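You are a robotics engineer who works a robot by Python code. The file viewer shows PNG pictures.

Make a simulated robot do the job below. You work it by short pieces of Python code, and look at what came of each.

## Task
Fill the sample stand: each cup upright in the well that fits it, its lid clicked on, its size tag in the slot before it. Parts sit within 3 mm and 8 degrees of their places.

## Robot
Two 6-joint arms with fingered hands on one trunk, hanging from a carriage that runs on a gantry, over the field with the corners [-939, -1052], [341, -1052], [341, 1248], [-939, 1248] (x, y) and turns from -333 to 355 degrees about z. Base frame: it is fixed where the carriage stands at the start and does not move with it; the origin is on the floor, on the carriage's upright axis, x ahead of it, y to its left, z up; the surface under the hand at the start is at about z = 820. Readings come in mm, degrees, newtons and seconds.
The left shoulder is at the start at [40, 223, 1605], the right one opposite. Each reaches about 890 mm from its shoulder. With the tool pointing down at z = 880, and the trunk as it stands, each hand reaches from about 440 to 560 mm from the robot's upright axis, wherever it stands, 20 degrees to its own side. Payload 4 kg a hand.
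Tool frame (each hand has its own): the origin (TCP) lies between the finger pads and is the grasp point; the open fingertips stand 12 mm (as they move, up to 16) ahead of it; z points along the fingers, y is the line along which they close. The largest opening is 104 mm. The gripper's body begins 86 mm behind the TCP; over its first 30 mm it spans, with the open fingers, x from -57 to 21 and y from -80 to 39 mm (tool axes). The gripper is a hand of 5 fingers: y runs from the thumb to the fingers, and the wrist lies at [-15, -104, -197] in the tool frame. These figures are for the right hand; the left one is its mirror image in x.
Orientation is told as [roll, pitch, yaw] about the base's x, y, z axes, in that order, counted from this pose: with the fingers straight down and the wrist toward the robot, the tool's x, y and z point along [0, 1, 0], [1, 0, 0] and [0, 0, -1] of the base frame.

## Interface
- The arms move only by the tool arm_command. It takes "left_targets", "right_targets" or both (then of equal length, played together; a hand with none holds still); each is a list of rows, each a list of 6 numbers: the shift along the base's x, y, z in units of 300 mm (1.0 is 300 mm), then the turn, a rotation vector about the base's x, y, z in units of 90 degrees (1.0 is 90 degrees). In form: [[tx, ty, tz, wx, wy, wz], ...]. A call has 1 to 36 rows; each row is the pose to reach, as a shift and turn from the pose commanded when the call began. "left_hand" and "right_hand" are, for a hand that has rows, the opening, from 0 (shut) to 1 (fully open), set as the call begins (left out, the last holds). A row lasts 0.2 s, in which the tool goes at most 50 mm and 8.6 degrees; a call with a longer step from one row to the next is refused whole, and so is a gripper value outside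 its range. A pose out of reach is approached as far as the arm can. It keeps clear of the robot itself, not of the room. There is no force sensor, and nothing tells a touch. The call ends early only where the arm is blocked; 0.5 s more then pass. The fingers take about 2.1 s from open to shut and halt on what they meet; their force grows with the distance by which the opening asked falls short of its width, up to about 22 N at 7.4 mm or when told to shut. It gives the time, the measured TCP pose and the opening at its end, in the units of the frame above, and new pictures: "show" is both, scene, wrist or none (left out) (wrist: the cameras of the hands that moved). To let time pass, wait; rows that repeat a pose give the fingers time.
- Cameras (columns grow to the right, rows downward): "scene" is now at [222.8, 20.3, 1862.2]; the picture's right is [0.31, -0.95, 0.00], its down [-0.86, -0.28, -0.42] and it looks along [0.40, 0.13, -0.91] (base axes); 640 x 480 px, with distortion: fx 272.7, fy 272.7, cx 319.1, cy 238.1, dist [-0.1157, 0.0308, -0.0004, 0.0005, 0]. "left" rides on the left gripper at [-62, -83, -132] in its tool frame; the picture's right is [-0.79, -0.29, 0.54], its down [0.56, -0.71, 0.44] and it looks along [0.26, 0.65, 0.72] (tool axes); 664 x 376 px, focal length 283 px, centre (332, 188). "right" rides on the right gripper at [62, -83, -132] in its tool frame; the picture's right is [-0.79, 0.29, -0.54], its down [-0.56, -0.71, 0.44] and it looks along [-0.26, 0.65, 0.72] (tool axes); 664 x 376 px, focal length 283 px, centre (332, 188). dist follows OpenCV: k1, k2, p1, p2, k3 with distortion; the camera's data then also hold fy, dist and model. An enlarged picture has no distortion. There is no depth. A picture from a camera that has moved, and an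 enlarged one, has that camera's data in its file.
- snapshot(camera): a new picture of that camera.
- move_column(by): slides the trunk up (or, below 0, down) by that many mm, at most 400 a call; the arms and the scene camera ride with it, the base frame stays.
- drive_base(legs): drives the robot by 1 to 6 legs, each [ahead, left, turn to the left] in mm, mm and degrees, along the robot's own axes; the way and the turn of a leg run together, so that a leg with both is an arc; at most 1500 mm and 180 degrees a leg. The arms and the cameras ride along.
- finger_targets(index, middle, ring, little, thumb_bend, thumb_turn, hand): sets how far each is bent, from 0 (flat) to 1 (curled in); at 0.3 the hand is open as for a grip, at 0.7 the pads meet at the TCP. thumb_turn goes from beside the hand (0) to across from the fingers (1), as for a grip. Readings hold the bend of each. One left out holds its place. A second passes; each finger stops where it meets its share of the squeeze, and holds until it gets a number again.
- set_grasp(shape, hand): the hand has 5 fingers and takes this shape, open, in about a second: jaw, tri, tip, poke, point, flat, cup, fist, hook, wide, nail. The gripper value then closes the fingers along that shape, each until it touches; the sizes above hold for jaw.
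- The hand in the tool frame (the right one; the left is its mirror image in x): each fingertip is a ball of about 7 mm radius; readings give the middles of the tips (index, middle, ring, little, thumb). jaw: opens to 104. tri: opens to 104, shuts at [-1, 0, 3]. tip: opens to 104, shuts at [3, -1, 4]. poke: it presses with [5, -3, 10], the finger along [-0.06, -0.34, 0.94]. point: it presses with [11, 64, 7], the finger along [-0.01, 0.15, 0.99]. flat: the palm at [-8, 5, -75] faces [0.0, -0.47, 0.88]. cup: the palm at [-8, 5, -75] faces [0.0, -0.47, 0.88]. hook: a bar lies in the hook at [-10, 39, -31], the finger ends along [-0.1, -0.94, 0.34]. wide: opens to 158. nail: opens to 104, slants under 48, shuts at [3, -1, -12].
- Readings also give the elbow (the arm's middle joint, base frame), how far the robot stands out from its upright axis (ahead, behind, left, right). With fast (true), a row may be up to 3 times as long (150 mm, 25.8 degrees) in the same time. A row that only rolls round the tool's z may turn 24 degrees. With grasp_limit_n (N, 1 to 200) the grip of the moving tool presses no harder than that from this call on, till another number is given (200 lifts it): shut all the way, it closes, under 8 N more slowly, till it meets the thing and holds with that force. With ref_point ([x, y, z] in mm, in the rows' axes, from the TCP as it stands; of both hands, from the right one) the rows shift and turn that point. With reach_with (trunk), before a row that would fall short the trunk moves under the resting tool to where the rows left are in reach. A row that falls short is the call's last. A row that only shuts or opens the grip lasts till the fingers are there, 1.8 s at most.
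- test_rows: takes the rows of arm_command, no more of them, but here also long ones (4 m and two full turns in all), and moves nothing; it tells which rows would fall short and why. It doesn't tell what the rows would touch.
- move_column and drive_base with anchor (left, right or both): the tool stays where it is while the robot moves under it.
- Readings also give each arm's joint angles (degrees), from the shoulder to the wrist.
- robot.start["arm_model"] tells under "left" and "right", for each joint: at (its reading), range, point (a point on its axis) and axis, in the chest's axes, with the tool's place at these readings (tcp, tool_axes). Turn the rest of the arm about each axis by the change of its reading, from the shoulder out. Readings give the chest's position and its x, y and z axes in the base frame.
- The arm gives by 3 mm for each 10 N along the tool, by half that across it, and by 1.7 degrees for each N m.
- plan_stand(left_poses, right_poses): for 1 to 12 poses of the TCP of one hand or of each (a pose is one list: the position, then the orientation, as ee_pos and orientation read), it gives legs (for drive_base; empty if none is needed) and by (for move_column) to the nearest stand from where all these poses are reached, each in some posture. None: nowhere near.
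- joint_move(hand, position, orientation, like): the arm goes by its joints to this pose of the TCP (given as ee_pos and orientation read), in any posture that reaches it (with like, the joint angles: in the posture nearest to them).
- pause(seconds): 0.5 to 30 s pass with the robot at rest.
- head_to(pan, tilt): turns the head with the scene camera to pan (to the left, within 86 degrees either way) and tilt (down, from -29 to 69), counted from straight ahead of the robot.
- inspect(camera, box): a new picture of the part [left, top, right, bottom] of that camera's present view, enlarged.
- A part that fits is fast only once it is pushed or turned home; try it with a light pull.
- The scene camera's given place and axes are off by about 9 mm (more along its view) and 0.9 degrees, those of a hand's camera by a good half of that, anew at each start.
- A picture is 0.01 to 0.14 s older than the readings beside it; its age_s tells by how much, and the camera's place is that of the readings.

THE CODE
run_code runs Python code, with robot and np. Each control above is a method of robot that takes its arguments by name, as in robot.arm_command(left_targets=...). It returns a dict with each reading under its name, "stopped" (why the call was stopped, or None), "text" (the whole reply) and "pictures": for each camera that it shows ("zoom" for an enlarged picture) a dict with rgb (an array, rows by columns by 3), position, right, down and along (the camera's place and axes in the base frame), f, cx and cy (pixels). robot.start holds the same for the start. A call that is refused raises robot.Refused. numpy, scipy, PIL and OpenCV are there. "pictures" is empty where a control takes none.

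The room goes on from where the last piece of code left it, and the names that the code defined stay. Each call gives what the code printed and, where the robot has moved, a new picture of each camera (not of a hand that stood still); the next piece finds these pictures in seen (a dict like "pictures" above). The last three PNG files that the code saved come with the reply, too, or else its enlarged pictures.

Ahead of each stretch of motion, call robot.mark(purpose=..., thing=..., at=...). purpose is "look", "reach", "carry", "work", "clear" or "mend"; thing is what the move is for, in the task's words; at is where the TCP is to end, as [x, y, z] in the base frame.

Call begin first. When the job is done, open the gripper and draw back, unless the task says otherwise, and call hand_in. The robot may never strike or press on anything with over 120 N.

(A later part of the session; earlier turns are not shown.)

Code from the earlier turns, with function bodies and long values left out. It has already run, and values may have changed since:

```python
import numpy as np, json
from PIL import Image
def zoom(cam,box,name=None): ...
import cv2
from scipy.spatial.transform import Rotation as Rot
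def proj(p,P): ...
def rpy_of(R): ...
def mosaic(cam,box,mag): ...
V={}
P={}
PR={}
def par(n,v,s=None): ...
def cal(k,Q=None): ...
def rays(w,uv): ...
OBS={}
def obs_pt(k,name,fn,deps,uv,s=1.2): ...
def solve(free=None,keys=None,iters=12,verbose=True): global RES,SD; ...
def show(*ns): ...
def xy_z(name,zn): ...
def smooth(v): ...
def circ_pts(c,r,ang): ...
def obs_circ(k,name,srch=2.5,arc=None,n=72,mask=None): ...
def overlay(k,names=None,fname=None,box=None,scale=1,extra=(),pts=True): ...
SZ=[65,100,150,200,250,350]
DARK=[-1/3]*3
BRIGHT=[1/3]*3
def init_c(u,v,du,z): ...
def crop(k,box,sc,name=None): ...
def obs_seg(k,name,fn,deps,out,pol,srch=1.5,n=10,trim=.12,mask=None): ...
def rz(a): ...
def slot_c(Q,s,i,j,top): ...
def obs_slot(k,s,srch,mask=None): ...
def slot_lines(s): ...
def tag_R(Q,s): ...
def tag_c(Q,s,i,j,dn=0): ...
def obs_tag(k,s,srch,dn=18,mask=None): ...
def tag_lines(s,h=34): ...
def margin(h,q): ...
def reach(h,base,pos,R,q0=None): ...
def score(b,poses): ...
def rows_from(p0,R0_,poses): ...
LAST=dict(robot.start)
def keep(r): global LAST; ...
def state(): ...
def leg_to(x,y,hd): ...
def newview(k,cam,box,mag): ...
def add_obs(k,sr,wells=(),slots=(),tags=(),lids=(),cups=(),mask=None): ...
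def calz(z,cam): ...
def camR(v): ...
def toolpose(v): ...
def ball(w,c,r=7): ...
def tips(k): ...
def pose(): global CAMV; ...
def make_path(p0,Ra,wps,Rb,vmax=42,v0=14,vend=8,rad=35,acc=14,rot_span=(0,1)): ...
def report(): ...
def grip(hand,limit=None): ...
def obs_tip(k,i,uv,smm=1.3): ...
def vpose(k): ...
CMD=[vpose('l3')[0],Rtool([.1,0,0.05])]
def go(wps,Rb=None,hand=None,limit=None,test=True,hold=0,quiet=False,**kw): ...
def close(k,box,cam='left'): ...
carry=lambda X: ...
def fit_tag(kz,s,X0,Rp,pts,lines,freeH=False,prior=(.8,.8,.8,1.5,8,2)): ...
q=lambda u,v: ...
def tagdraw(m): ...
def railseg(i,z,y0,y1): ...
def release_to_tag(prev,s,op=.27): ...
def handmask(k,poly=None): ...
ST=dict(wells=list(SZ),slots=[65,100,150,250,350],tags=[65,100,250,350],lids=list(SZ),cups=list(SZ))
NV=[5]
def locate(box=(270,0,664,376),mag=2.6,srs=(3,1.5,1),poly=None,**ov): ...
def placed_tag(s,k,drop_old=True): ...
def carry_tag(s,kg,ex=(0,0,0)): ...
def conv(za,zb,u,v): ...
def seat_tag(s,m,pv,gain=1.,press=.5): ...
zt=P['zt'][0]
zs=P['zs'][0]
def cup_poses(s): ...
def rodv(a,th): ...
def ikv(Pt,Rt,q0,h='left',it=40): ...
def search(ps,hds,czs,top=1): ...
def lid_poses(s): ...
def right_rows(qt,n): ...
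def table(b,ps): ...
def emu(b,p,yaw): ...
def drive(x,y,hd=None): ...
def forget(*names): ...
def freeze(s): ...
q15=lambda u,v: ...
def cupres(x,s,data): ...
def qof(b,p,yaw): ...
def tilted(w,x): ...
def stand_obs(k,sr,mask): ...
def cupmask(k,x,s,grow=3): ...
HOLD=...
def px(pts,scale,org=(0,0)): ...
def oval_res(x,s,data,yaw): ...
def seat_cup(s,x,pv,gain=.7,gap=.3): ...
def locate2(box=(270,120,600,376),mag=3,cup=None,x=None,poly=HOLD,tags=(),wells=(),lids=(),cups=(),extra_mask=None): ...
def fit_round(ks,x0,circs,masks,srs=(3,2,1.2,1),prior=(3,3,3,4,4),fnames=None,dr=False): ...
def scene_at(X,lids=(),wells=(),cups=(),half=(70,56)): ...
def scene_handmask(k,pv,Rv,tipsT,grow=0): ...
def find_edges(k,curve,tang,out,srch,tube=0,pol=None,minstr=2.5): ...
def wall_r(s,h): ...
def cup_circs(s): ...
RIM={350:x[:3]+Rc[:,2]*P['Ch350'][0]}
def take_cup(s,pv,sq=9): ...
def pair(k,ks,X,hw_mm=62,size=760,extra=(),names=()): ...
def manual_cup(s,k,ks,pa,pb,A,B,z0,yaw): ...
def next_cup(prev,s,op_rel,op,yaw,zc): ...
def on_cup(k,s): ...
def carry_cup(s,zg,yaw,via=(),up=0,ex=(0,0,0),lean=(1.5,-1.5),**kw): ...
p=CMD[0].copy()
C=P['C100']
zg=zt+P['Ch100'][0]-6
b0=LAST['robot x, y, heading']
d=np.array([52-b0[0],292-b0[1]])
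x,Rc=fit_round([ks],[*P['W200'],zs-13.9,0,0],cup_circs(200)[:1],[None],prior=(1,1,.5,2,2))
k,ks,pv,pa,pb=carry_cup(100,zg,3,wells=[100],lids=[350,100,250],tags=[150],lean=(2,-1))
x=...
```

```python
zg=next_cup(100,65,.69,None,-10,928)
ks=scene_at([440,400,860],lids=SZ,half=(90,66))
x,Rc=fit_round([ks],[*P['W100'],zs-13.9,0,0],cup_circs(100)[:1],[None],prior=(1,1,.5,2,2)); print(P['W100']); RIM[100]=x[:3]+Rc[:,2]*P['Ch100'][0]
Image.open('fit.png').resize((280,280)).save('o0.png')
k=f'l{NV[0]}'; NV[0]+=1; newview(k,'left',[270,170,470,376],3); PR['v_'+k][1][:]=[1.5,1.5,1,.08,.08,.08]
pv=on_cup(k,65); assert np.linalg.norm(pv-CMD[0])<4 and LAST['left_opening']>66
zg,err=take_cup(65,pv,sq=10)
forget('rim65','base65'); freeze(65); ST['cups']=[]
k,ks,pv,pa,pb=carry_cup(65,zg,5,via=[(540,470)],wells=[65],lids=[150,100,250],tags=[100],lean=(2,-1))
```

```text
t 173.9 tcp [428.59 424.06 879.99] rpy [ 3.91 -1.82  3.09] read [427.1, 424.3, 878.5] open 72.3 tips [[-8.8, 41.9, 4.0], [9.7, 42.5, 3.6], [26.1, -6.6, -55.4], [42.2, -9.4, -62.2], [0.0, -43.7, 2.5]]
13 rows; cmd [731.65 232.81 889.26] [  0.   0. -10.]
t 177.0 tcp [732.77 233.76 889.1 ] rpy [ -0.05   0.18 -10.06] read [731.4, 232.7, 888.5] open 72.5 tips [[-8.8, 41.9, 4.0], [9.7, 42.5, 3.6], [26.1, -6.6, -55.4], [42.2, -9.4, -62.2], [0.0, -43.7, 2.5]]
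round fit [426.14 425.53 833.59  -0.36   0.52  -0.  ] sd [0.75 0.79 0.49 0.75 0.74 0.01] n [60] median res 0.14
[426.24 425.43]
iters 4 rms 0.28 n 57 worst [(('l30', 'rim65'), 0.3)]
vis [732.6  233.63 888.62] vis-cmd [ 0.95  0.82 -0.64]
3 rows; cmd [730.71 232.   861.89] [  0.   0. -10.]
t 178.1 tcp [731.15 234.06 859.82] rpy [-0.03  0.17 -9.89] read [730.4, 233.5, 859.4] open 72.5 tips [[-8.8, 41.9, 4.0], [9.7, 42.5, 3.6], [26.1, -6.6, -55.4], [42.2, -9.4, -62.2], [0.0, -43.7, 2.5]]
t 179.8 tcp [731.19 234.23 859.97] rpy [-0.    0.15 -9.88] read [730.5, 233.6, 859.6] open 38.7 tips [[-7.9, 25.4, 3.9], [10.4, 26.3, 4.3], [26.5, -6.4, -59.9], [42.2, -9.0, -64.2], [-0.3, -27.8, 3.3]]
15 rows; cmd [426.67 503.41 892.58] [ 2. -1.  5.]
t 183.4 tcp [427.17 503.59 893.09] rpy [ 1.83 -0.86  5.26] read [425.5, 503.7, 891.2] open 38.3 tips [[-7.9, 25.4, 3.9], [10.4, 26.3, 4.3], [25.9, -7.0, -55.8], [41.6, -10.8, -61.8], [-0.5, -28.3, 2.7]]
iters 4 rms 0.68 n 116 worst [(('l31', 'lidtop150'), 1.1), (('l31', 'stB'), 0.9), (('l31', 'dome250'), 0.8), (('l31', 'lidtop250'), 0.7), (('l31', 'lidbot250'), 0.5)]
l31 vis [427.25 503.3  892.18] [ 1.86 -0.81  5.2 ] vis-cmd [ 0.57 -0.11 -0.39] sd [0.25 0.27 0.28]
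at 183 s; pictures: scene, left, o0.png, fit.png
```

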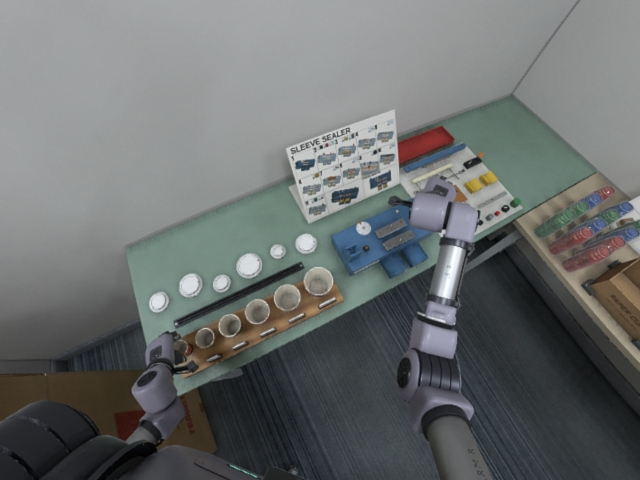

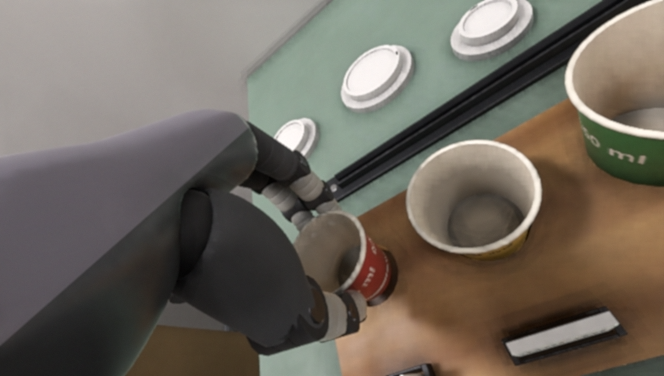

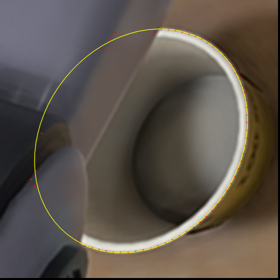

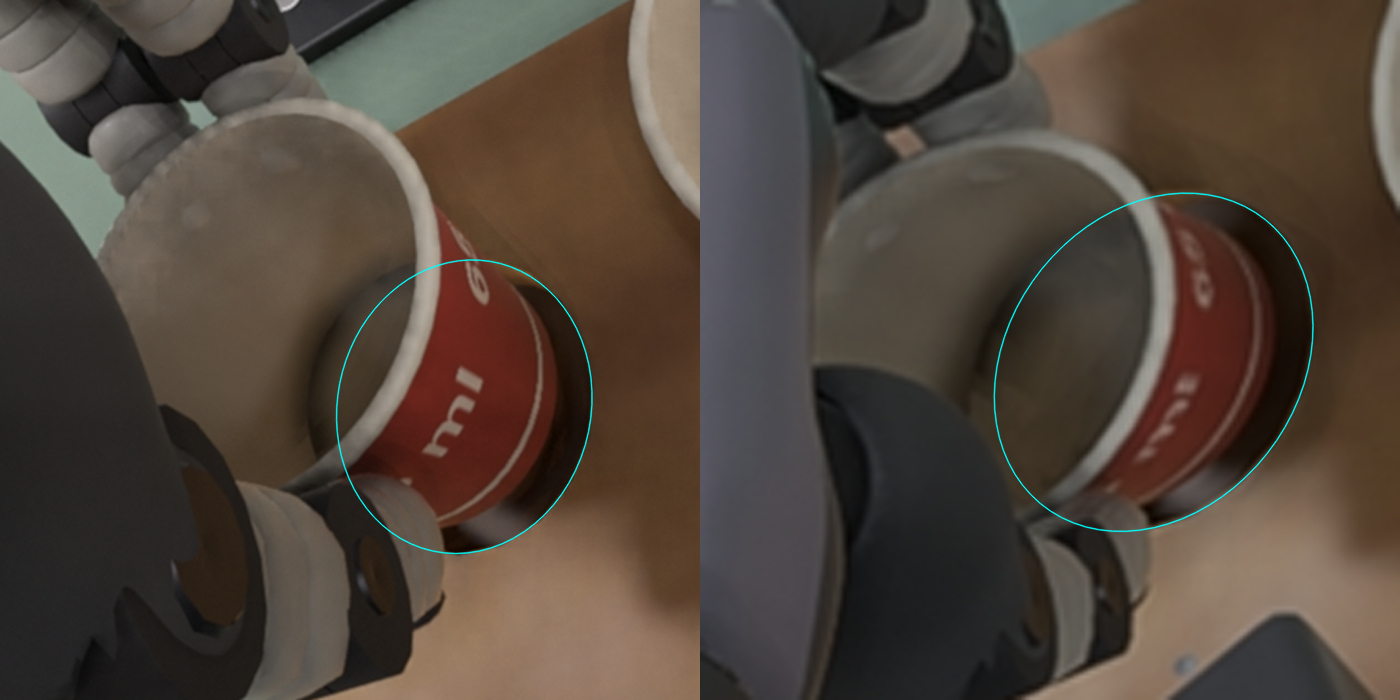

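```python
x=manual_cup(65,k,ks,pa,pb,dict(rim=[(98,258),(130,200),(250,107),(305,98),(355,112),(400,148),(431,205),(441,270),(432,340),(408,405),(368,455)],stripe=[(527,305),(540,355),(537,405),(518,455),(485,496),(450,517)],base=[(554,355),(555,405),(540,455),(508,497)]),
 dict(rim=[(870,180),(950,138),(1020,127),(1085,142),(1140,185),(1171,250),(1175,325),(1155,400),(1115,465)],stripe=[(1243,255),(1259,305),(1254,365),(1230,420),(1190,468)],base=[(1271,290),(1273,350),(1252,410),(1215,460)]),pv[2]-(860.3-zt)+.5,5); print(P['W65'])
assert np.linalg.norm(x[:2]-P['W65'])<6
seat_cup(65,x,pv,gain=.7,gap=1.)
z=zoom('left',[255,155,475,365],'o1.png')
```

```text
manual [426.62 502.84 853.47  -0.21   0.28  -0.55   0.25] sd [0.28 0.29 0.46 1.37 0.65 0.63 0.57] 
res [-0.  -0.2 -0.4 -0.1 -0.2 -0.2 -0.1  0.   0.   0.3 -0.3  0.4 -0.4 -0.6 -0.4  0.3  0.6  0.1 -0.1  0.3  0.6  0.   0.1  0.2  0.2  0.1  0.1  0.1  0.3  0.2  0.5  0.2 -0.3
 -0.6 -0.3  0.4 -0.  -0.2  0.3  0.2 -0.3]
[426.67 503.41]
cmd [426.59 503.88 873.76] [ 2.13 -1.21  5.  ]
t 185.0 tcp [426.02 504.88 874.56] rpy [ 2.25 -0.99  5.2 ] read [426.8, 505.5, 871.9] open 38.2 tips [[-7.9, 25.4, 3.9], [10.4, 26.3, 4.3], [25.9, -7.0, -55.8], [41.6, -10.8, -61.8], [-0.5, -28.3, 2.7]]
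at 185 s; pictures: scene, left, o1.png
```

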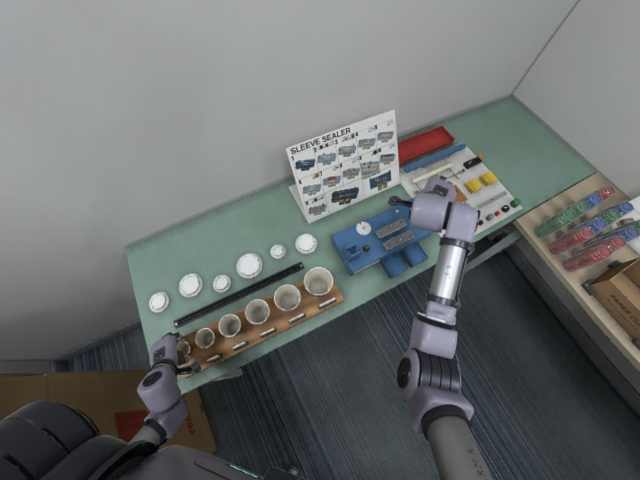

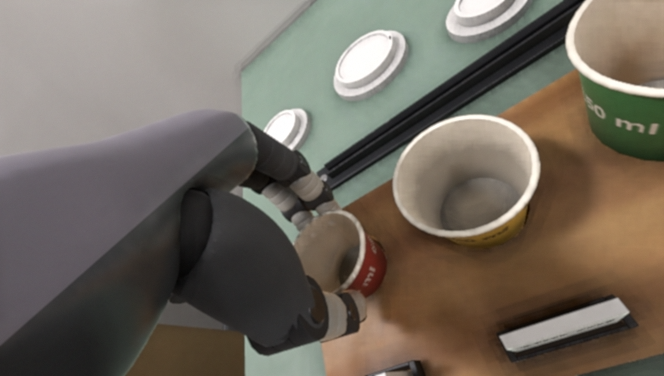

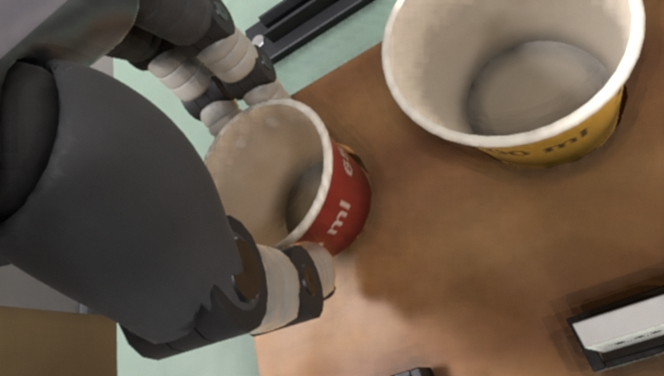

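```python
p=CMD[0].copy()
robot.mark(purpose='clear',thing='65 ml cup',at=[float(p[0]),float(p[1]),910.])
grip(.62,8)
s=150; L=P[f'L{s}']; ZL=zt+18.8
robot.mark(purpose='reach',thing='150 ml lid',at=[float(L[0]),float(L[1]),float(ZL)])
go([[p[0],p[1],918],[L[0]-5,L[1]-1,900],[L[0],L[1],ZL+18]],[0,0,5],rad=[18,24],v0=14,vend=8,rot_span=(.12,.85))
ks=scene_at([440,280,860],lids=[65,100,200,250,350],half=(100,72))
for s_ in SZ:
    forget(f'rim{s_}',f'base{s_}'); P[f'C{s_}'][:]=RIM[s_][:2] if s_ in RIM else P[f'W{s_}']; par(f'Cz{s_}',zs-13.9-zt,.5)
def rim_obs(k,ss,sr,poly=HOLD):
    for s_ in ss: obs_circ(k,f'rim{s_}',sr,n=60,mask=handmask(k,poly))
RV={ks:SZ,'l23':[350],'l27':[250],'l29':[150],'l31':[100,150],'l25':[250]}
for sr in(2,1):
    for k_,ss in RV.items(): rim_obs(k_,ss,sr)
    solve(free=[f'C{s_}' for s_ in SZ]+[f'Cz{s_}' for s_ in SZ]+['v_'+k_ for k_ in RV],keys=[q_ for q_ in OBS if q_[0] in RV and not str(q_[1]).startswith('tag')],verbose=sr==1)
for s_ in SZ: print(s_,'rim-well',P[f'C{s_}']-P[f'W{s_}'],SD[f'C{s_}'],'dz',P[f'Cz{s_}']-(zs-13.9-zt),'rim z',zt+P[f'Cz{s_}']+P[f'Ch{s_}'])
overlay(ks,[f'rim{s_}' for s_ in SZ],'o1.png',scale=.8,pts=False);
```

```text
t 186.4 tcp [425.87 505.12 874.55] rpy [ 2.27 -0.96  5.2 ] read [426.6, 505.7, 871.9] open 65.6 tips [[-8.3, 38.6, 4.4], [9.4, 38.8, 4.2], [25.8, -6.7, -55.5], [41.6, -10.8, -61.8], [0.4, -39.9, 3.3]]
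9 rows; cmd [625.91 556.99 858.02] [0. 0. 5.]
t 188.8 tcp [624.57 557.15 858.44] rpy [-0.05  0.08  5.07] read [624.6, 557.6, 858.4] open 65.7 tips [[-8.3, 38.6, 4.4], [9.4, 38.8, 4.2], [25.8, -6.7, -55.5], [41.6, -10.8, -61.8], [0.4, -39.9, 3.3]]
iters 4 rms 0.54 n 1798 worst [(('s19', 'stR'), 1.8), (('s19', 'stB'), 1.2), (('l27', 'stF'), 1.2), (('l29', 'lidtop250'), 1.2), (('l27', 'lidbot65'), 1.1)]
65 rim-well [-0.47  0.07] [0.17 0.24] dz [-0.03] rim z [879.65]
100 rim-well [0.32 0.5 ] [0.1  0.09] dz [-0.47] rim z [887.02]
150 rim-well [0.84 0.4 ] [0.1  0.09] dz [0.01] rim z [898.66]
200 rim-well [0.69 0.53] [0.16 0.13] dz [0.1] rim z [906.85]
250 rim-well [-0.4   0.64] [0.09 0.09] dz [-0.57] rim z [910.21]
350 rim-well [0.28 0.76] [0.12 0.11] dz [-0.44] rim z [924.18]
at 189 s; pictures: scene, left, o1.png
```

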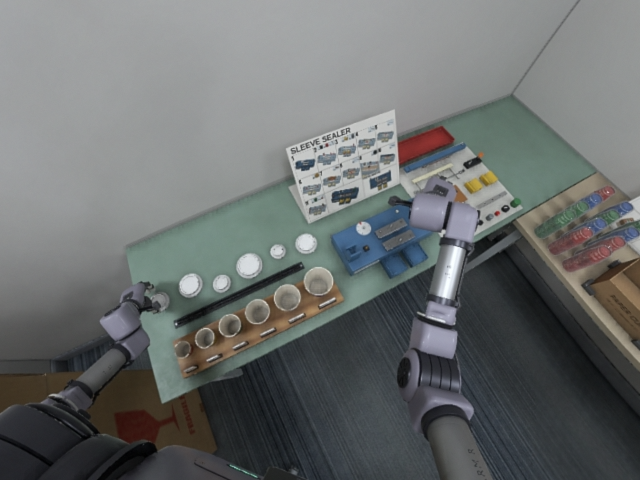

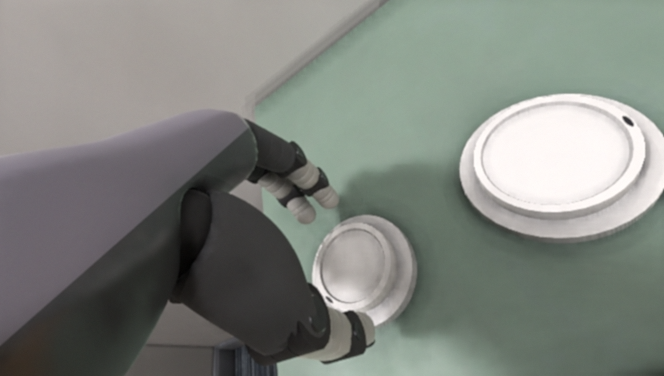

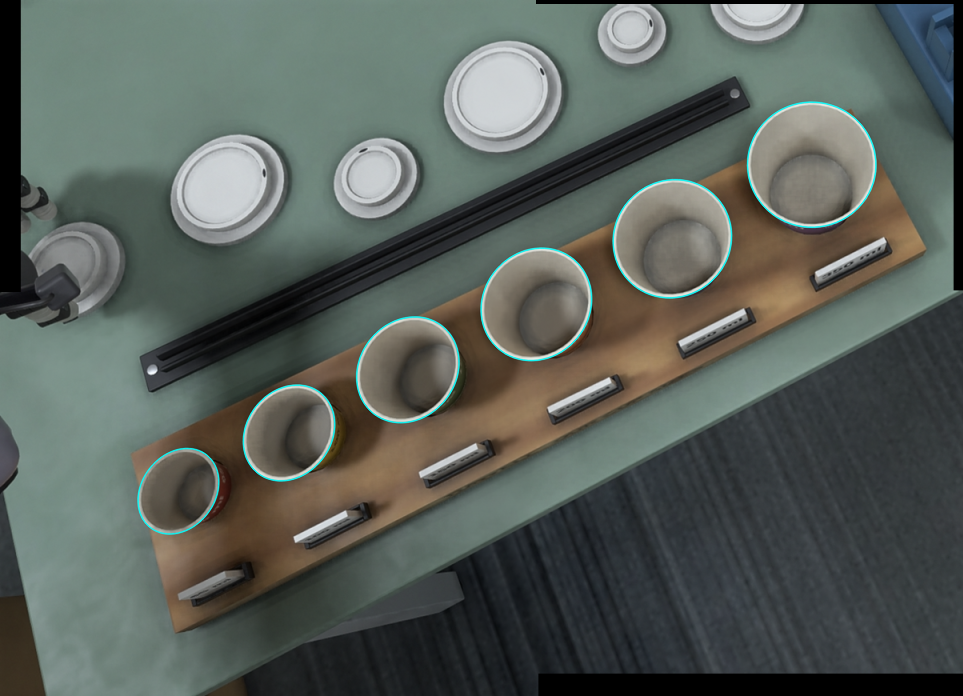

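```python
LIDPOLY=[(-50,150),(195,102),(252,106),(305,140),(343,190),(343,212),(316,226),(300,235),(312,280),(335,305),(378,308),(382,350),(360,376),(360,450),(-50,450)]
def lid_view(s,others=(),box=(285,60,664,376),poly=LIDPOLY,mag=3):
    k=f'l{NV[0]}'; NV[0]+=1; newview(k,'left',list(box),mag); PR['v_'+k][1][:]=[1.2,1.2,1.2,.08,.08,.08]
    for sr in(2.5,1.5,1):
        add_obs(k,sr,lids=[s,*others],mask=handmask(k,poly)); solve(free=['v_'+k],keys=[q_ for q_ in OBS if q_[0]==k],verbose=sr==1)
    p,R=vpose(k); print(k,'vis',p,rpy_of(R),'vis-cmd',p-CMD[0],'sd',SD['v_'+k][:3]); return k,p,R
k,pv,Rv=lid_view(150,[250])
CMD[0]=pv.copy()
go([[L[0]+.5,L[1]-.3,ZL]],None,vmax=8,v0=6,vend=3)
k,pv,Rv=lid_view(150,[250]); print('tips z over table',tips(k)[:,2]-zt)
close(k,[280,175,430,360]); overlay(k+'z',['lidtop150','dome150'],'o1.png',scale=1.8,box=[150,0,520,376],extra=[ball(cal(k+'z'),c) for c in tips(k)[[0,1,4]]]);
```

```text
iters 5 rms 0.94 n 148 worst [(('l32', 'dome150'), 2.0), (('l32', 'dome250'), 1.2), (('l32', 'lidtop150'), 0.3), (('l32', 'lidtop250'), 0.3), (('l32', 'domein150'), 0.2)]
l32 vis [625.48 557.71 858.17] [-0.01  0.04  4.97] vis-cmd [-0.43  0.72  0.15] sd [0.2  0.21 0.12]
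3 rows; cmd [626.41 556.69 840.02] [0. 0. 5.]
t 189.9 tcp [627.72 555.52 840.24] rpy [-0.05  0.14  5.06] read [628.0, 556.4, 838.2] open 65.7 tips [[-8.3, 38.6, 4.4], [9.4, 38.8, 4.2], [25.8, -6.7, -55.5], [41.6, -10.8, -61.8], [0.4, -39.9, 3.3]]
iters 4 rms 0.72 n 127 worst [(('l33', 'dome250'), 1.1), (('l33', 'dome150'), 0.7), (('l33', 'domein150'), 0.5), (('l33', 'lidtop150'), 0.4), (('l33', 'lidtop250'), 0.4)]
l33 vis [627.47 555.81 839.39] [-0.03  0.08  4.97] vis-cmd [ 1.06 -0.88 -0.63] sd [0.18 0.19 0.14]
tips z over table [14.54 14.72 74.52 80.81 15.82]
at 190 s; pictures: scene, left, o1.png
```

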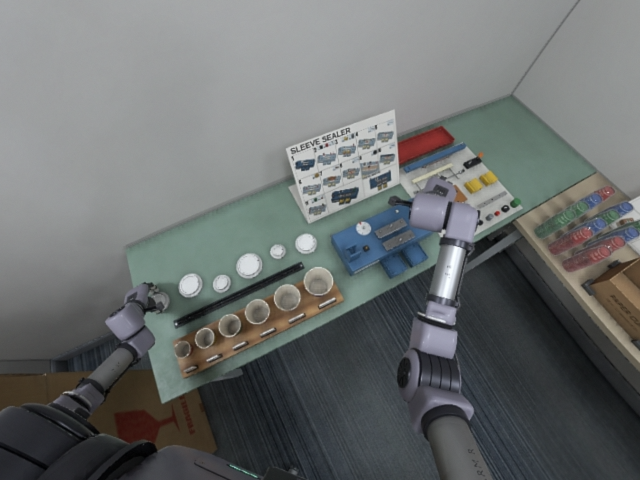

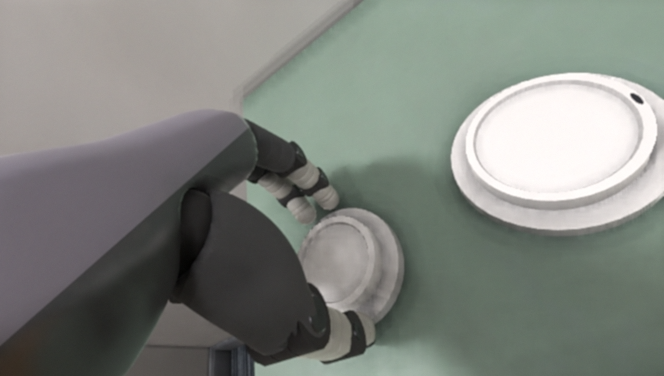

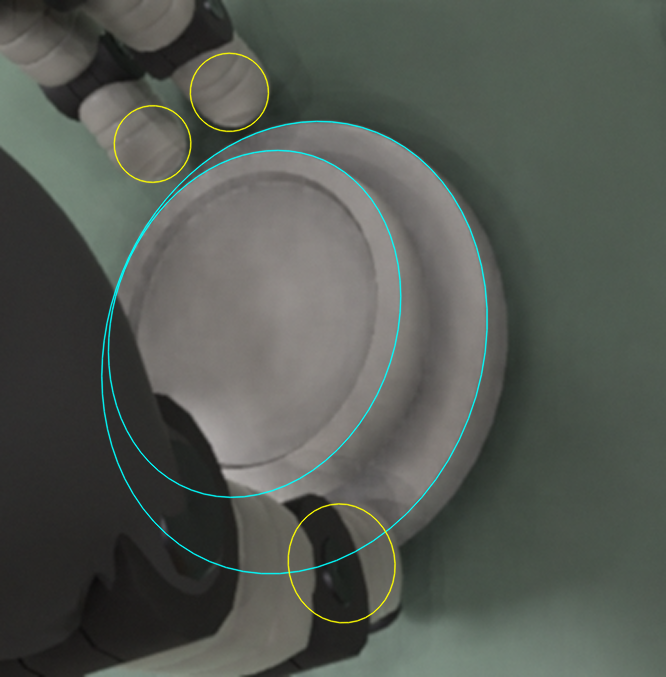

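```python
def dome_r(s): return P[f'Lr{s}'][0]-P['ldr'][0]
def lid_circs(s):
    r=P[f'Lr{s}'][0]; h1,h2=P['lh1'][0],P['lh2'][0]
    return [(r,h1,0,DARK,(.25,1)),(r,0,0,DARK,(-1,-.25)),(dome_r(s)-P['ldr2'][0],h2,0,BRIGHT,(.15,1)),(dome_r(s),h2,0,DARK,(-1,-.15)),(r,h1,0,DARK,(-1,-.25))]
GRIPPOLY=[(-50,150),(195,102),(252,106),(305,140),(346,190),(346,214),(322,228),(300,238),(312,275),(335,290),(374,292),(376,335),(350,376),(350,450),(-50,450)]
grip((2*dome_r(150)-6)/104,10); print(LAST['left_bend'])
kg,pg,Rg=lid_view(250,[],poly=GRIPPOLY)
x,Rl=fit_round([kg],[*L,zt,0,0],lid_circs(150),[handmask(kg,GRIPPOLY)],prior=(2,2,1,3,3),srs=(2,1.5,1,.8)); print(L,zt)
```

```text
t 191.0 tcp [627.75 556.03 840.62] rpy [-0.    0.13  5.06] read [627.1, 557.1, 839.3] open 49.3 tips [[-8.3, 30.3, 3.9], [10.5, 32.1, 3.2], [25.5, -6.7, -57.5], [41.8, -9.2, -64.8], [0.4, -32.3, 2.2]]
[0.52, 0.52, 0.97, 0.98, 0.5, 1.0]
iters 4 rms 0.75 n 85 worst [(('l34', 'dome250'), 1.1), (('l34', 'lidtop250'), 0.3), (('l34', 'domein250'), 0.1)]
l34 vis [627.1  556.58 840.03] [-0.    0.13  5.06] vis-cmd [ 0.7  -0.11  0.01] sd [0.21 0.21 0.19]
round fit [626.99 556.74 821.23  -1.98   1.15   0.  ] sd [0.26 0.16 0.45 0.4  0.4  0.01] n [4, 19, 13, 13, 16] median res 0.29
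[625.91 556.99] 821.217917311108
at 191 s; pictures: scene, left, fit.png
```

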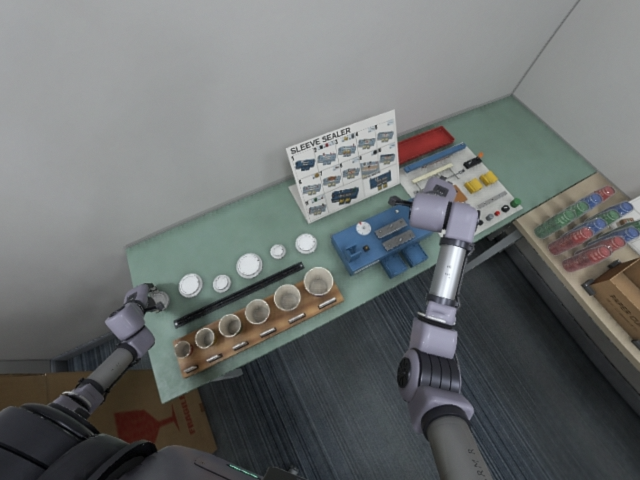

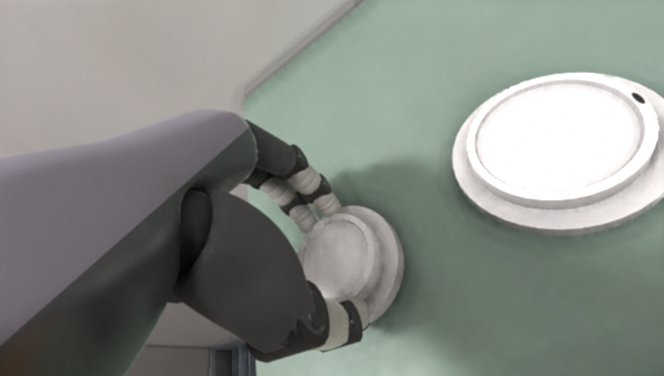

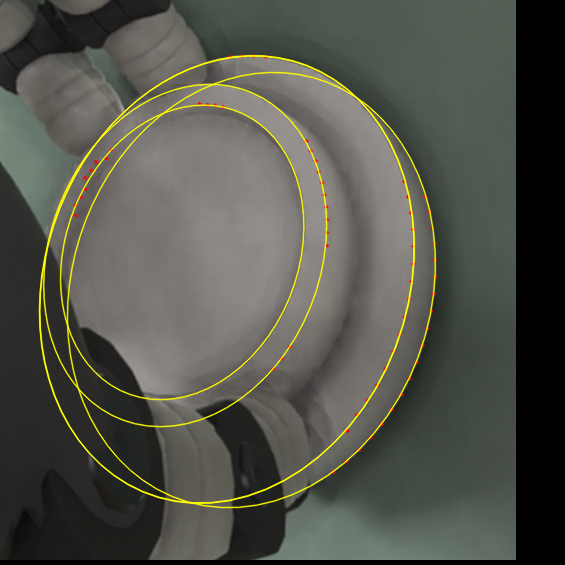

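```python
def rimtop(s): return zt+P[f'Cz{s}'][0]+P[f'Ch{s}'][0]+1.3
def lidmask(k,x,s,grow=2.5):
    w=cal(k); R=tilted(w,x)[1]; X=np.vstack([circ_pts(np.array([0,0,h]),r+grow,np.linspace(0,6.28,30))[0] for r,h in[(P[f'Lr{s}'][0],0),(P[f'Lr{s}'][0],8),(dome_r(s),17)]])@R.T+x[:3]
    hull=cv2.convexHull(proj(w,X).astype(np.float32)); return lambda e:np.array([cv2.pointPolygonTest(hull,(float(a),float(b)),False)<0 for a,b in e],bool)
def enhance(im):
    g=im.astype(np.float32); lo,hi=np.percentile(g,[8,99.7]); return ((g-lo)/(hi-lo)*255).clip(0,255).astype(np.uint8)
OPENCUPS=list(SZ)
def over_cup(s,off,lids=(),poly=None):
    poly=poly or GRIPPOLY; x0=np.r_[CMD[0]+off,0,0]
    k=f'l{NV[0]}'; NV[0]+=1; newview(k,'left',[280,40,664,376],3); PR['v_'+k][1][:]=[.8,.8,.8,.08,.08,.08]
    hm=handmask(k,poly); lm=lidmask(k,x0,s,4); mk=lambda e:hm(e)&lm(e)
    for sr in(2.5,1.5,1):
        add_obs(k,sr,lids=lids,mask=mk); stand_obs(k,sr,mk)
        for c in OPENCUPS: obs_circ(k,f'rim{c}',sr,n=90 if c==s else 48,mask=mk)
        solve(free=['v_'+k],keys=[q_ for q_ in OBS if q_[0]==k],verbose=sr==1)
    p,R=vpose(k); print(k,'vis',p,rpy_of(R),'vis-cmd',p-CMD[0],'sd',SD['v_'+k][:3])
    V[k+'z']=mosaic('left',[288,185,440,335],5.5); V[k+'z']['state']=dict(LAST); P['v_'+k+'z']=P['v_'+k]; V[k+'z']['rgb']=enhance(V[k+'z']['rgb'])
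    return k,p,R
def carry_lid(s,off,yaw,zc,via=(),ex=(0,0,0),gap=9):
    C=P[f'C{s}']; p=CMD[0].copy(); hv=np.r_[C,rimtop(s)+gap]-off-ex
    robot.mark(purpose='carry',thing=f'{s} ml lid',at=[float(hv[0]),float(hv[1]),float(hv[2]-gap-6)])
    go([[p[0],p[1],p[2]+45],*[[*v,zc] for v in via],[hv[0],hv[1],zc],hv],[0,0,yaw],rad=[28]+[60]*len(via)+[12],v0=7,vmax=38,rot_span=(.12,.85))
off=np.array([0,0,-18.8]); forget(*[f'{a}150' for a in('lidtop','lidbot','dome','domein')]); freeze(150)
carry_lid(150,off,0,944,via=[(520,420)])
k,pv,Rv=over_cup(150,off,lids=[100,350,65])
x,Rl=fit_round([k+'z'],[*(pv+off),0,0],lid_circs(150),[handmask(k+'z',GRIPPOLY)],prior=(2,2,1,3,3),srs=(2,1.5,1,.6)); print('rim',P['C150'],rimtop(150),'off',x[:3]-pv)
overlay(k+'z',['rim150'],'o1.png',pts=False);
```

```text
12 rows; cmd [426.5  339.86 927.76] [-0.  0. -0.]
t 193.9 tcp [427.3  338.69 928.2 ] rpy [-0.19  0.07 -0.06] read [427.5, 339.1, 927.6] open 47.9 tips [[-8.4, 29.3, 3.4], [9.9, 29.7, 3.8], [27.1, -5.6, -60.9], [42.1, -9.2, -67.1], [0.0, -33.5, 2.4]]
iters 4 rms 0.61 n 232 worst [(('l35', 'lidtop100'), 1.0), (('l35', 'stB'), 1.0), (('l35', 'lidtop350'), 0.8), (('l35', 'dome100'), 0.7), (('l35', 'stF'), 0.5)]
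l35 vis [427.99 340.   927.54] [-0.13  0.06 -0.04] vis-cmd [ 1.49  0.14 -0.21] sd [0.15 0.12 0.09]
round fit [426.72 340.4  909.11  -0.93   0.43   0.  ] sd [0.22 0.12 0.34 0.32 0.36 0.01] n [8, 18, 17, 17, 6] median res 0.21
rim [426.5  339.86] 899.9586264820673 off [ -1.27   0.4  -18.44]
at 194 s; pictures: scene, left, fit.png, o1.png
```

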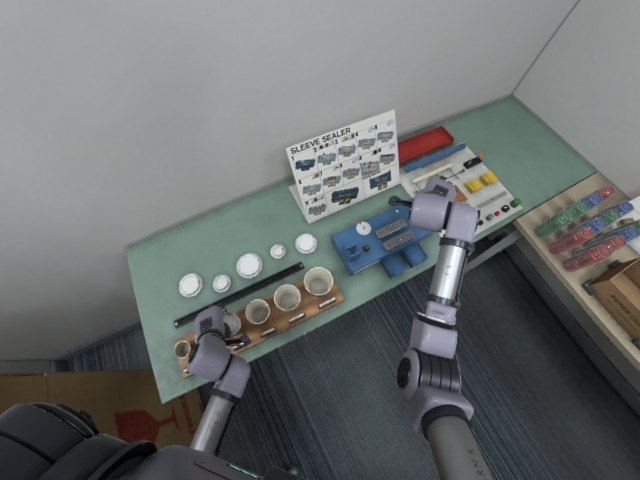

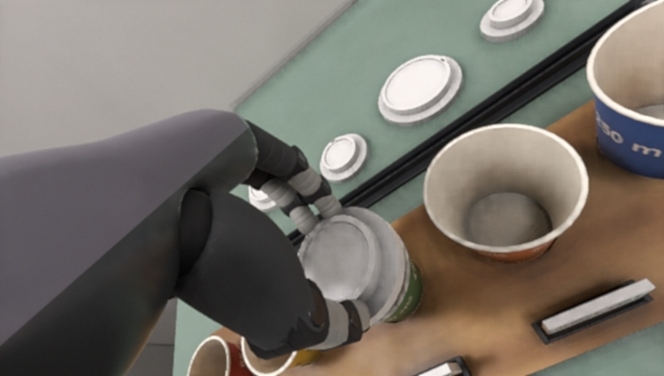

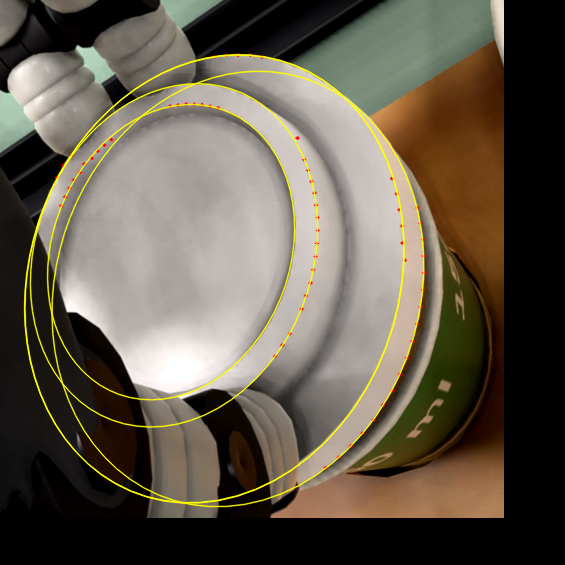

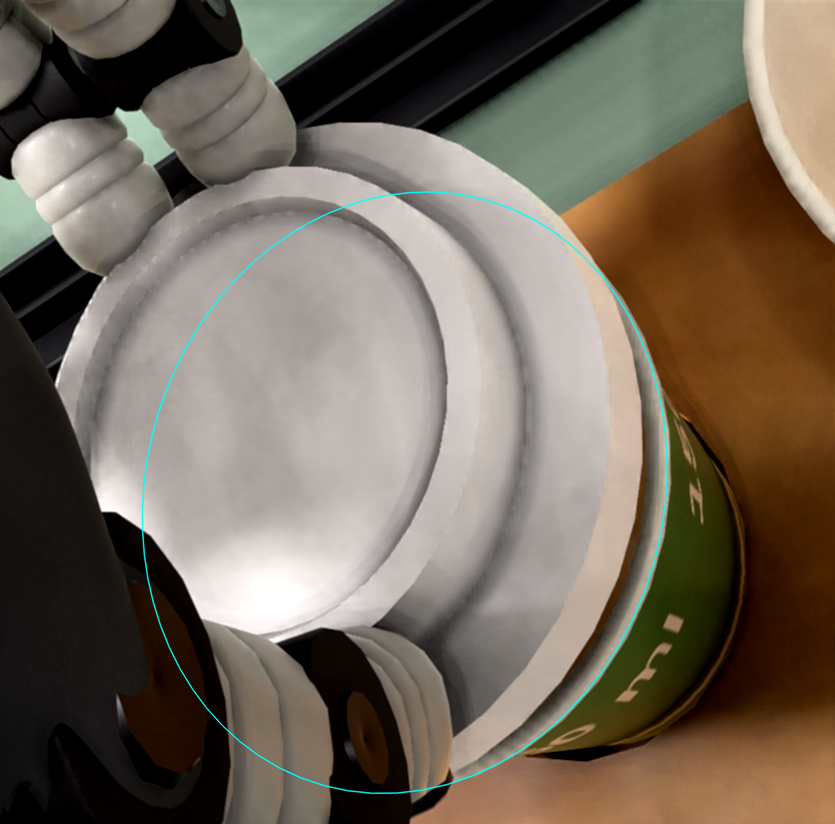

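```python
def lid_circs(s):
    r=P[f'Lr{s}'][0]; h1,h2=P['lh1'][0],P['lh2'][0]
    return [(r,h1,0,DARK,(.12,1)),(r,0,0,DARK,(-1,-.12)),(dome_r(s)-P['ldr2'][0],h2,0,BRIGHT,None),(dome_r(s),h2,0,None,None),(r,h1,0,None,(-1,-.15))]
FINEPOLY=[(-50,150),(195,102),(252,106),(305,140),(343,190),(343,212),(325,217),(303,232),(298,255),(308,277),(327,298),(345,298),(362,300),(373,312),(373,330),(350,376),(350,450),(-50,450)]
def fit_lid(k,s,x0,prior=(2,2,1,3,3)): return fit_round([k+'z'],x0,lid_circs(s),[handmask(k+'z',FINEPOLY)],prior=prior,srs=(1.8,1.2,.8,.6))
x,Rl=fit_lid(k,150,np.r_[pv+off,0,0]); print('off',x[:3]-pv)
def press_lid(s,x,pv,zs_list):
    D=Rot.from_rotvec([-.8*x[3],-.8*x[4],0],degrees=True).as_matrix(); o_=D@(x[:3]-pv); err=CMD[0]-pv; p0,Ra=CMD
    path=[(np.r_[P[f'C{s}'],rimtop(s)+z_]-o_+err,D@Ra) for z_ in zs_list]
    keep(robot.arm_command(left_targets=rows_from(p0,Ra,path))); CMD[:]=path[-1]; print('cmd',CMD[0],rpy_of(CMD[1])); report(); return o_
off=press_lid(150,x,pv,[5,2,0,-2,-4,-6,-8])
k,pv,Rv=over_cup(150,off+[0,0,2],lids=[100,350,65])
x,Rl=fit_lid(k,150,np.r_[pv+off,0,0],prior=(2,2,2,3,3)); print('lid - rim',x[:2]-P['C150'],'lid bottom - rim top',x[2]-rimtop(150),'off',x[:3]-pv)
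```

```text
round fit [426.88 340.55 908.89  -0.67   0.28   0.  ] sd [0.18 0.1  0.25 0.2  0.22 0.01] n [16, 22, 62, 51, 21] median res 0.31
off [ -1.11   0.55 -18.66]
cmd [426.04 338.99 910.83] [ 0.53 -0.22 -0.  ]
t 195.8 tcp [426.91 338.55 912.81] rpy [ 0.32 -0.32 -0.06] read [426.8, 339.0, 911.8] open 48.5 tips [[-8.4, 29.3, 3.4], [9.9, 29.7, 3.8], [26.0, -5.6, -62.2], [41.9, -7.0, -68.7], [0.0, -33.5, 2.4]]
iters 4 rms 0.55 n 220 worst [(('l36', 'lidtop100'), 1.0), (('l36', 'dome350'), 0.7), (('l36', 'lidtop350'), 0.6), (('l36', 'dome100'), 0.4), (('l36', 'domein100'), 0.4)]
l36 vis [427.23 339.11 912.08] [ 0.23 -0.26 -0.08] vis-cmd [1.19 0.13 1.26] sd [0.14 0.11 0.09]
round fit [425.48 339.95 894.37   0.23   0.89  -0.  ] sd [0.19 0.1  0.26 0.2  0.23 0.01] n [17, 23, 61, 51, 20] median res 0.34
lid - rim [-1.02  0.09] lid bottom - rim top -5.5918097334201775 off [ -1.75   0.83 -17.72]
at 196 s; pictures: scene, left, fit.png
```

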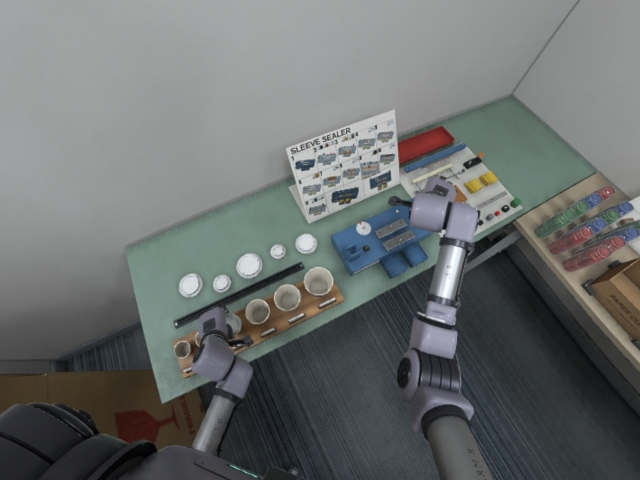

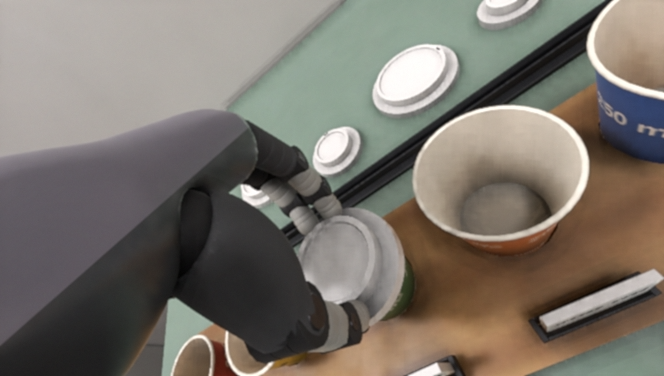

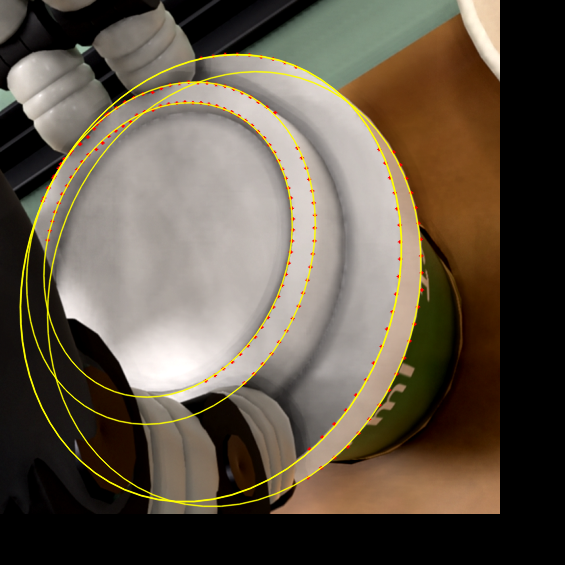

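```python
def dz_rows(dzs):
    p0,Ra=CMD; path=[(p0+[0,0,d],Ra) for d in dzs]; keep(robot.arm_command(left_targets=rows_from(p0,Ra,path))); CMD[:]=path[-1]; print('cmd',CMD[0]); report()
robot.mark(purpose='work',thing='150 ml lid',at=[float(a) for a in CMD[0]-[0,0,3.5]])
dz_rows([-1.8,-3.5])
k,pv,Rv=over_cup(150,off+[0,0,4],lids=[100,350,65])
x,Rl=fit_lid(k,150,np.r_[x[:3],0,0],prior=(2,2,2,3,3)); print('lid - rim',x[:2]-P['C150'],'lid bottom - rim top',x[2]-rimtop(150),'off',x[:3]-pv)
```

```text
cmd [426.04 338.99 907.33]
t 196.3 tcp [426.69 338.35 911.85] rpy [ 0.27 -0.39 -0.18] read [426.9, 338.5, 911.4] open 48.5 tips [[-8.4, 29.3, 3.4], [9.7, 29.9, 2.8], [27.4, -4.9, -62.9], [42.2, -8.4, -68.4], [0.9, -33.6, 3.0]]
iters 4 rms 0.55 n 220 worst [(('l37', 'lidtop100'), 1.1), (('l37', 'stB'), 1.0), (('l37', 'lidtop350'), 0.6), (('l37', 'rim200'), 0.4), (('l37', 'dome100'), 0.4)]
l37 vis [427.39 338.63 911.81] [ 0.24 -0.36 -0.12] vis-cmd [ 1.35 -0.35  4.48] sd [0.14 0.11 0.09]
round fit [425.72 339.55 894.17   0.54   0.71  -0.  ] sd [0.2  0.1  0.27 0.21 0.23 0.01] n [16, 22, 60, 52, 20] median res 0.33
lid - rim [-0.78 -0.3 ] lid bottom - rim top -5.790246942694921 off [ -1.67   0.92 -17.64]
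at 196 s; pictures: scene, fit.png
```

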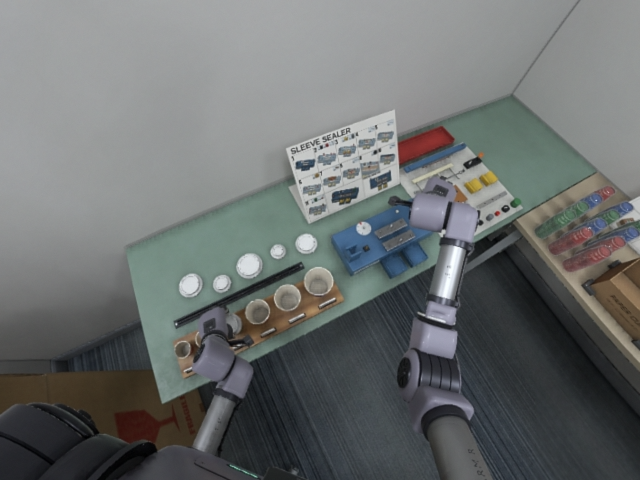

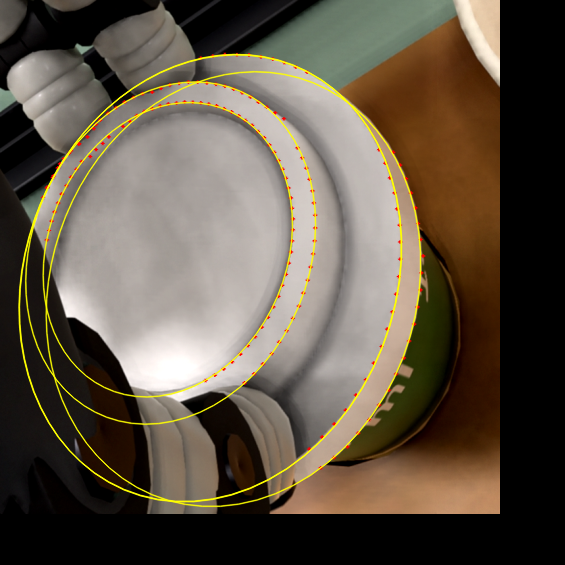

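```python
za=zoom('left',[350,235,450,335])
dz_rows([4,8,11])
zb=zoom('left',[350,235,450,335])
Image.fromarray(np.hstack([za['rgb'][:,130:534],zb['rgb'][:,130:534]])).save('o1.png')
```

```text
cmd [426.04 338.99 918.33]
t 197.3 tcp [427.82 337.99 917.83] rpy [ 0.3  -0.27 -0.08] read [426.6, 339.1, 918.2] open 48.1 tips [[-8.4, 29.3, 3.4], [10.7, 28.8, 4.2], [27.2, -5.8, -62.3], [41.8, -8.7, -66.7], [0.7, -35.0, 3.0]]
at 197 s; pictures: scene, left, o1.png
```

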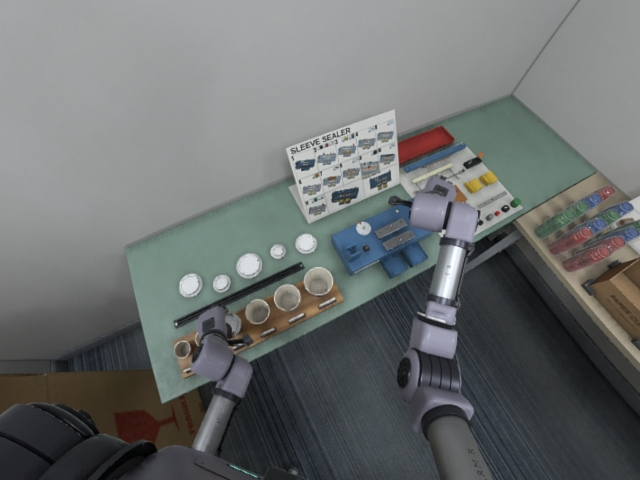

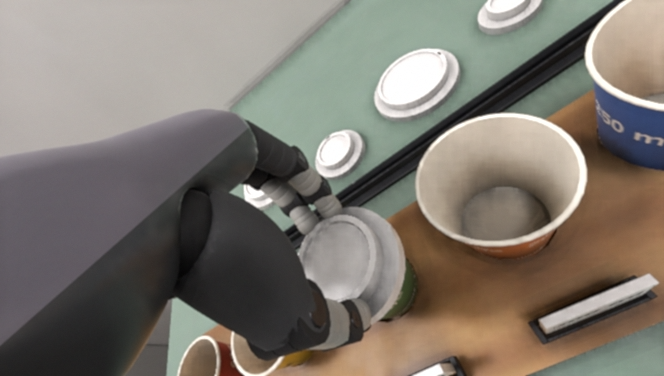

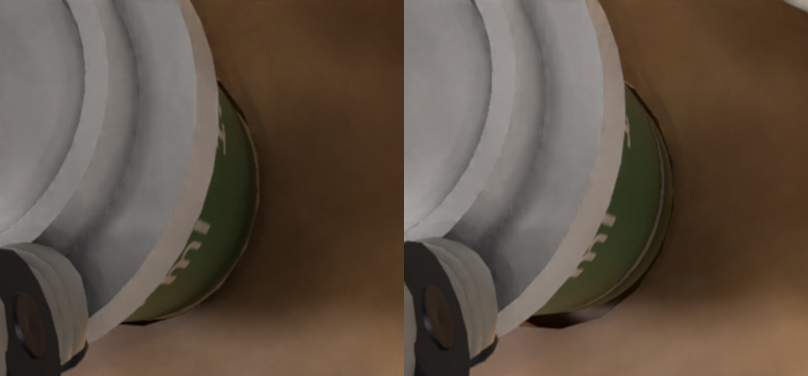

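```python
def set_down_and_next(prev,s,yaw,zc,dz=-6.5,via=()):
    dz_rows([dz*.55,dz]); p=CMD[0].copy()
    robot.mark(purpose='clear',thing=f'{prev} ml lid',at=[float(p[0]),float(p[1]),float(zc)])
    grip((2*dome_r(prev)+11)/104,10); OPENCUPS.remove(prev)
    if s is None: return
    L=P[f'L{s}']
    robot.mark(purpose='reach',thing=f'{s} ml lid',at=[float(L[0]),float(L[1]),float(ZL)])
    go([[p[0],p[1],zc],*[[*v,zc] for v in via],[L[0]-6,L[1],ZL+62],[L[0],L[1],ZL+17]],[0,0,yaw],hand=(2*dome_r(s)+12)/104,rad=[13]+[50]*len(via)+[26],v0=12,vend=8,rot_span=(.12,.85))
def take_lid(s,others):
    L=P[f'L{s}']; k,pv,Rv=lid_view(s,others); assert np.linalg.norm(pv-CMD[0])<6; CMD[0]=pv.copy()
    go([[L[0]+.3,L[1],ZL]],None,vmax=8,v0=6,vend=3)
    grip((2*dome_r(s)-6)/104,10)
    forget(*[f'{a}{s}' for a in('lidtop','lidbot','dome','domein')])
    z=zoom('left',[270,165,470,355],'o0.png')
set_down_and_next(150,100,0,945,via=[(520,335)])
take_lid(100,[350,65])
```

```text
cmd [426.04 338.99 911.83]
t 198.2 tcp [425.9  339.61 912.78] rpy [ 0.28 -0.26 -0.09] read [426.6, 338.7, 912.0] open 48.1 tips [[-8.4, 29.3, 3.4], [10.7, 28.8, 4.2], [27.4, -6.2, -60.9], [41.8, -8.7, -66.7], [0.7, -35.0, 3.0]]
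t 199.7 tcp [425.46 338.3  911.61] rpy [ 0.21 -0.13 -0.06] read [425.2, 339.4, 910.0] open 67.0 tips [[-8.9, 39.1, 4.0], [9.8, 39.9, 4.1], [26.2, -6.4, -56.0], [42.4, -9.8, -62.2], [0.0, -40.6, 3.5]]
Traceback (most recent call last):
  File "code105", line 16, in <module>
    set_down_and_next(150,100,0,945,via=[(520,335)])
    ~~~~~~~~~~~~~~~~~^^^^^^^^^^^^^^^^^^^^^^^^^^^^^^^
  File "code105", line 9, in set_down_and_next
    go([[p[0],p[1],zc],*[[*v,zc] for v in via],[L[0]-6,L[1],ZL+62],[L[0],L[1],ZL+17]],[0,0,yaw],hand=(2*dome_r(s)+12)/104,rad=[13]+[50]*len(via)+[26],v0=12,vend=8,rot_span=(.12,.85))
    ~~^^^^^^^^^^^^^^^^^^^^^^^^^^^^^^^^^^^^^^^^^^^^^^^^^^^^^^^^^^^^^^^^^^^^^^^^^^^^^^^^^^^^^^^^^^^^^^^^^^^^^^^^^^^^^^^^^^^^^^^^^^^^^^^^^^^^^^^^^^^^^^^^^^^^^^^^^^^^^^^^^^^^^^^^^^^^^^^^
  File "code28", line 20, in go
    if not t.startswith('every row is in reach'): raise RuntimeError(t)
                                                  ^^^^^^^^^^^^^^^^^^^^^
RuntimeError: left hand would fall short: row 1 (row 1: the arm would meet the robot's body; short by 4.0 mm and 0.0 degrees; another posture of the arm reaches the last pose; with reach_with the robot looks for a place from which the rows are in reach)
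left fingertips at the last pose, as now bent (base frame): [[628.0, 323.0, 852.0], [629.0, 342.0, 852.0], [582.0, 358.0, 912.0], [579.0, 374.0, 918.0], [548.0, 332.0, 853.0]]
at 200 s; pictures: scene, left
```

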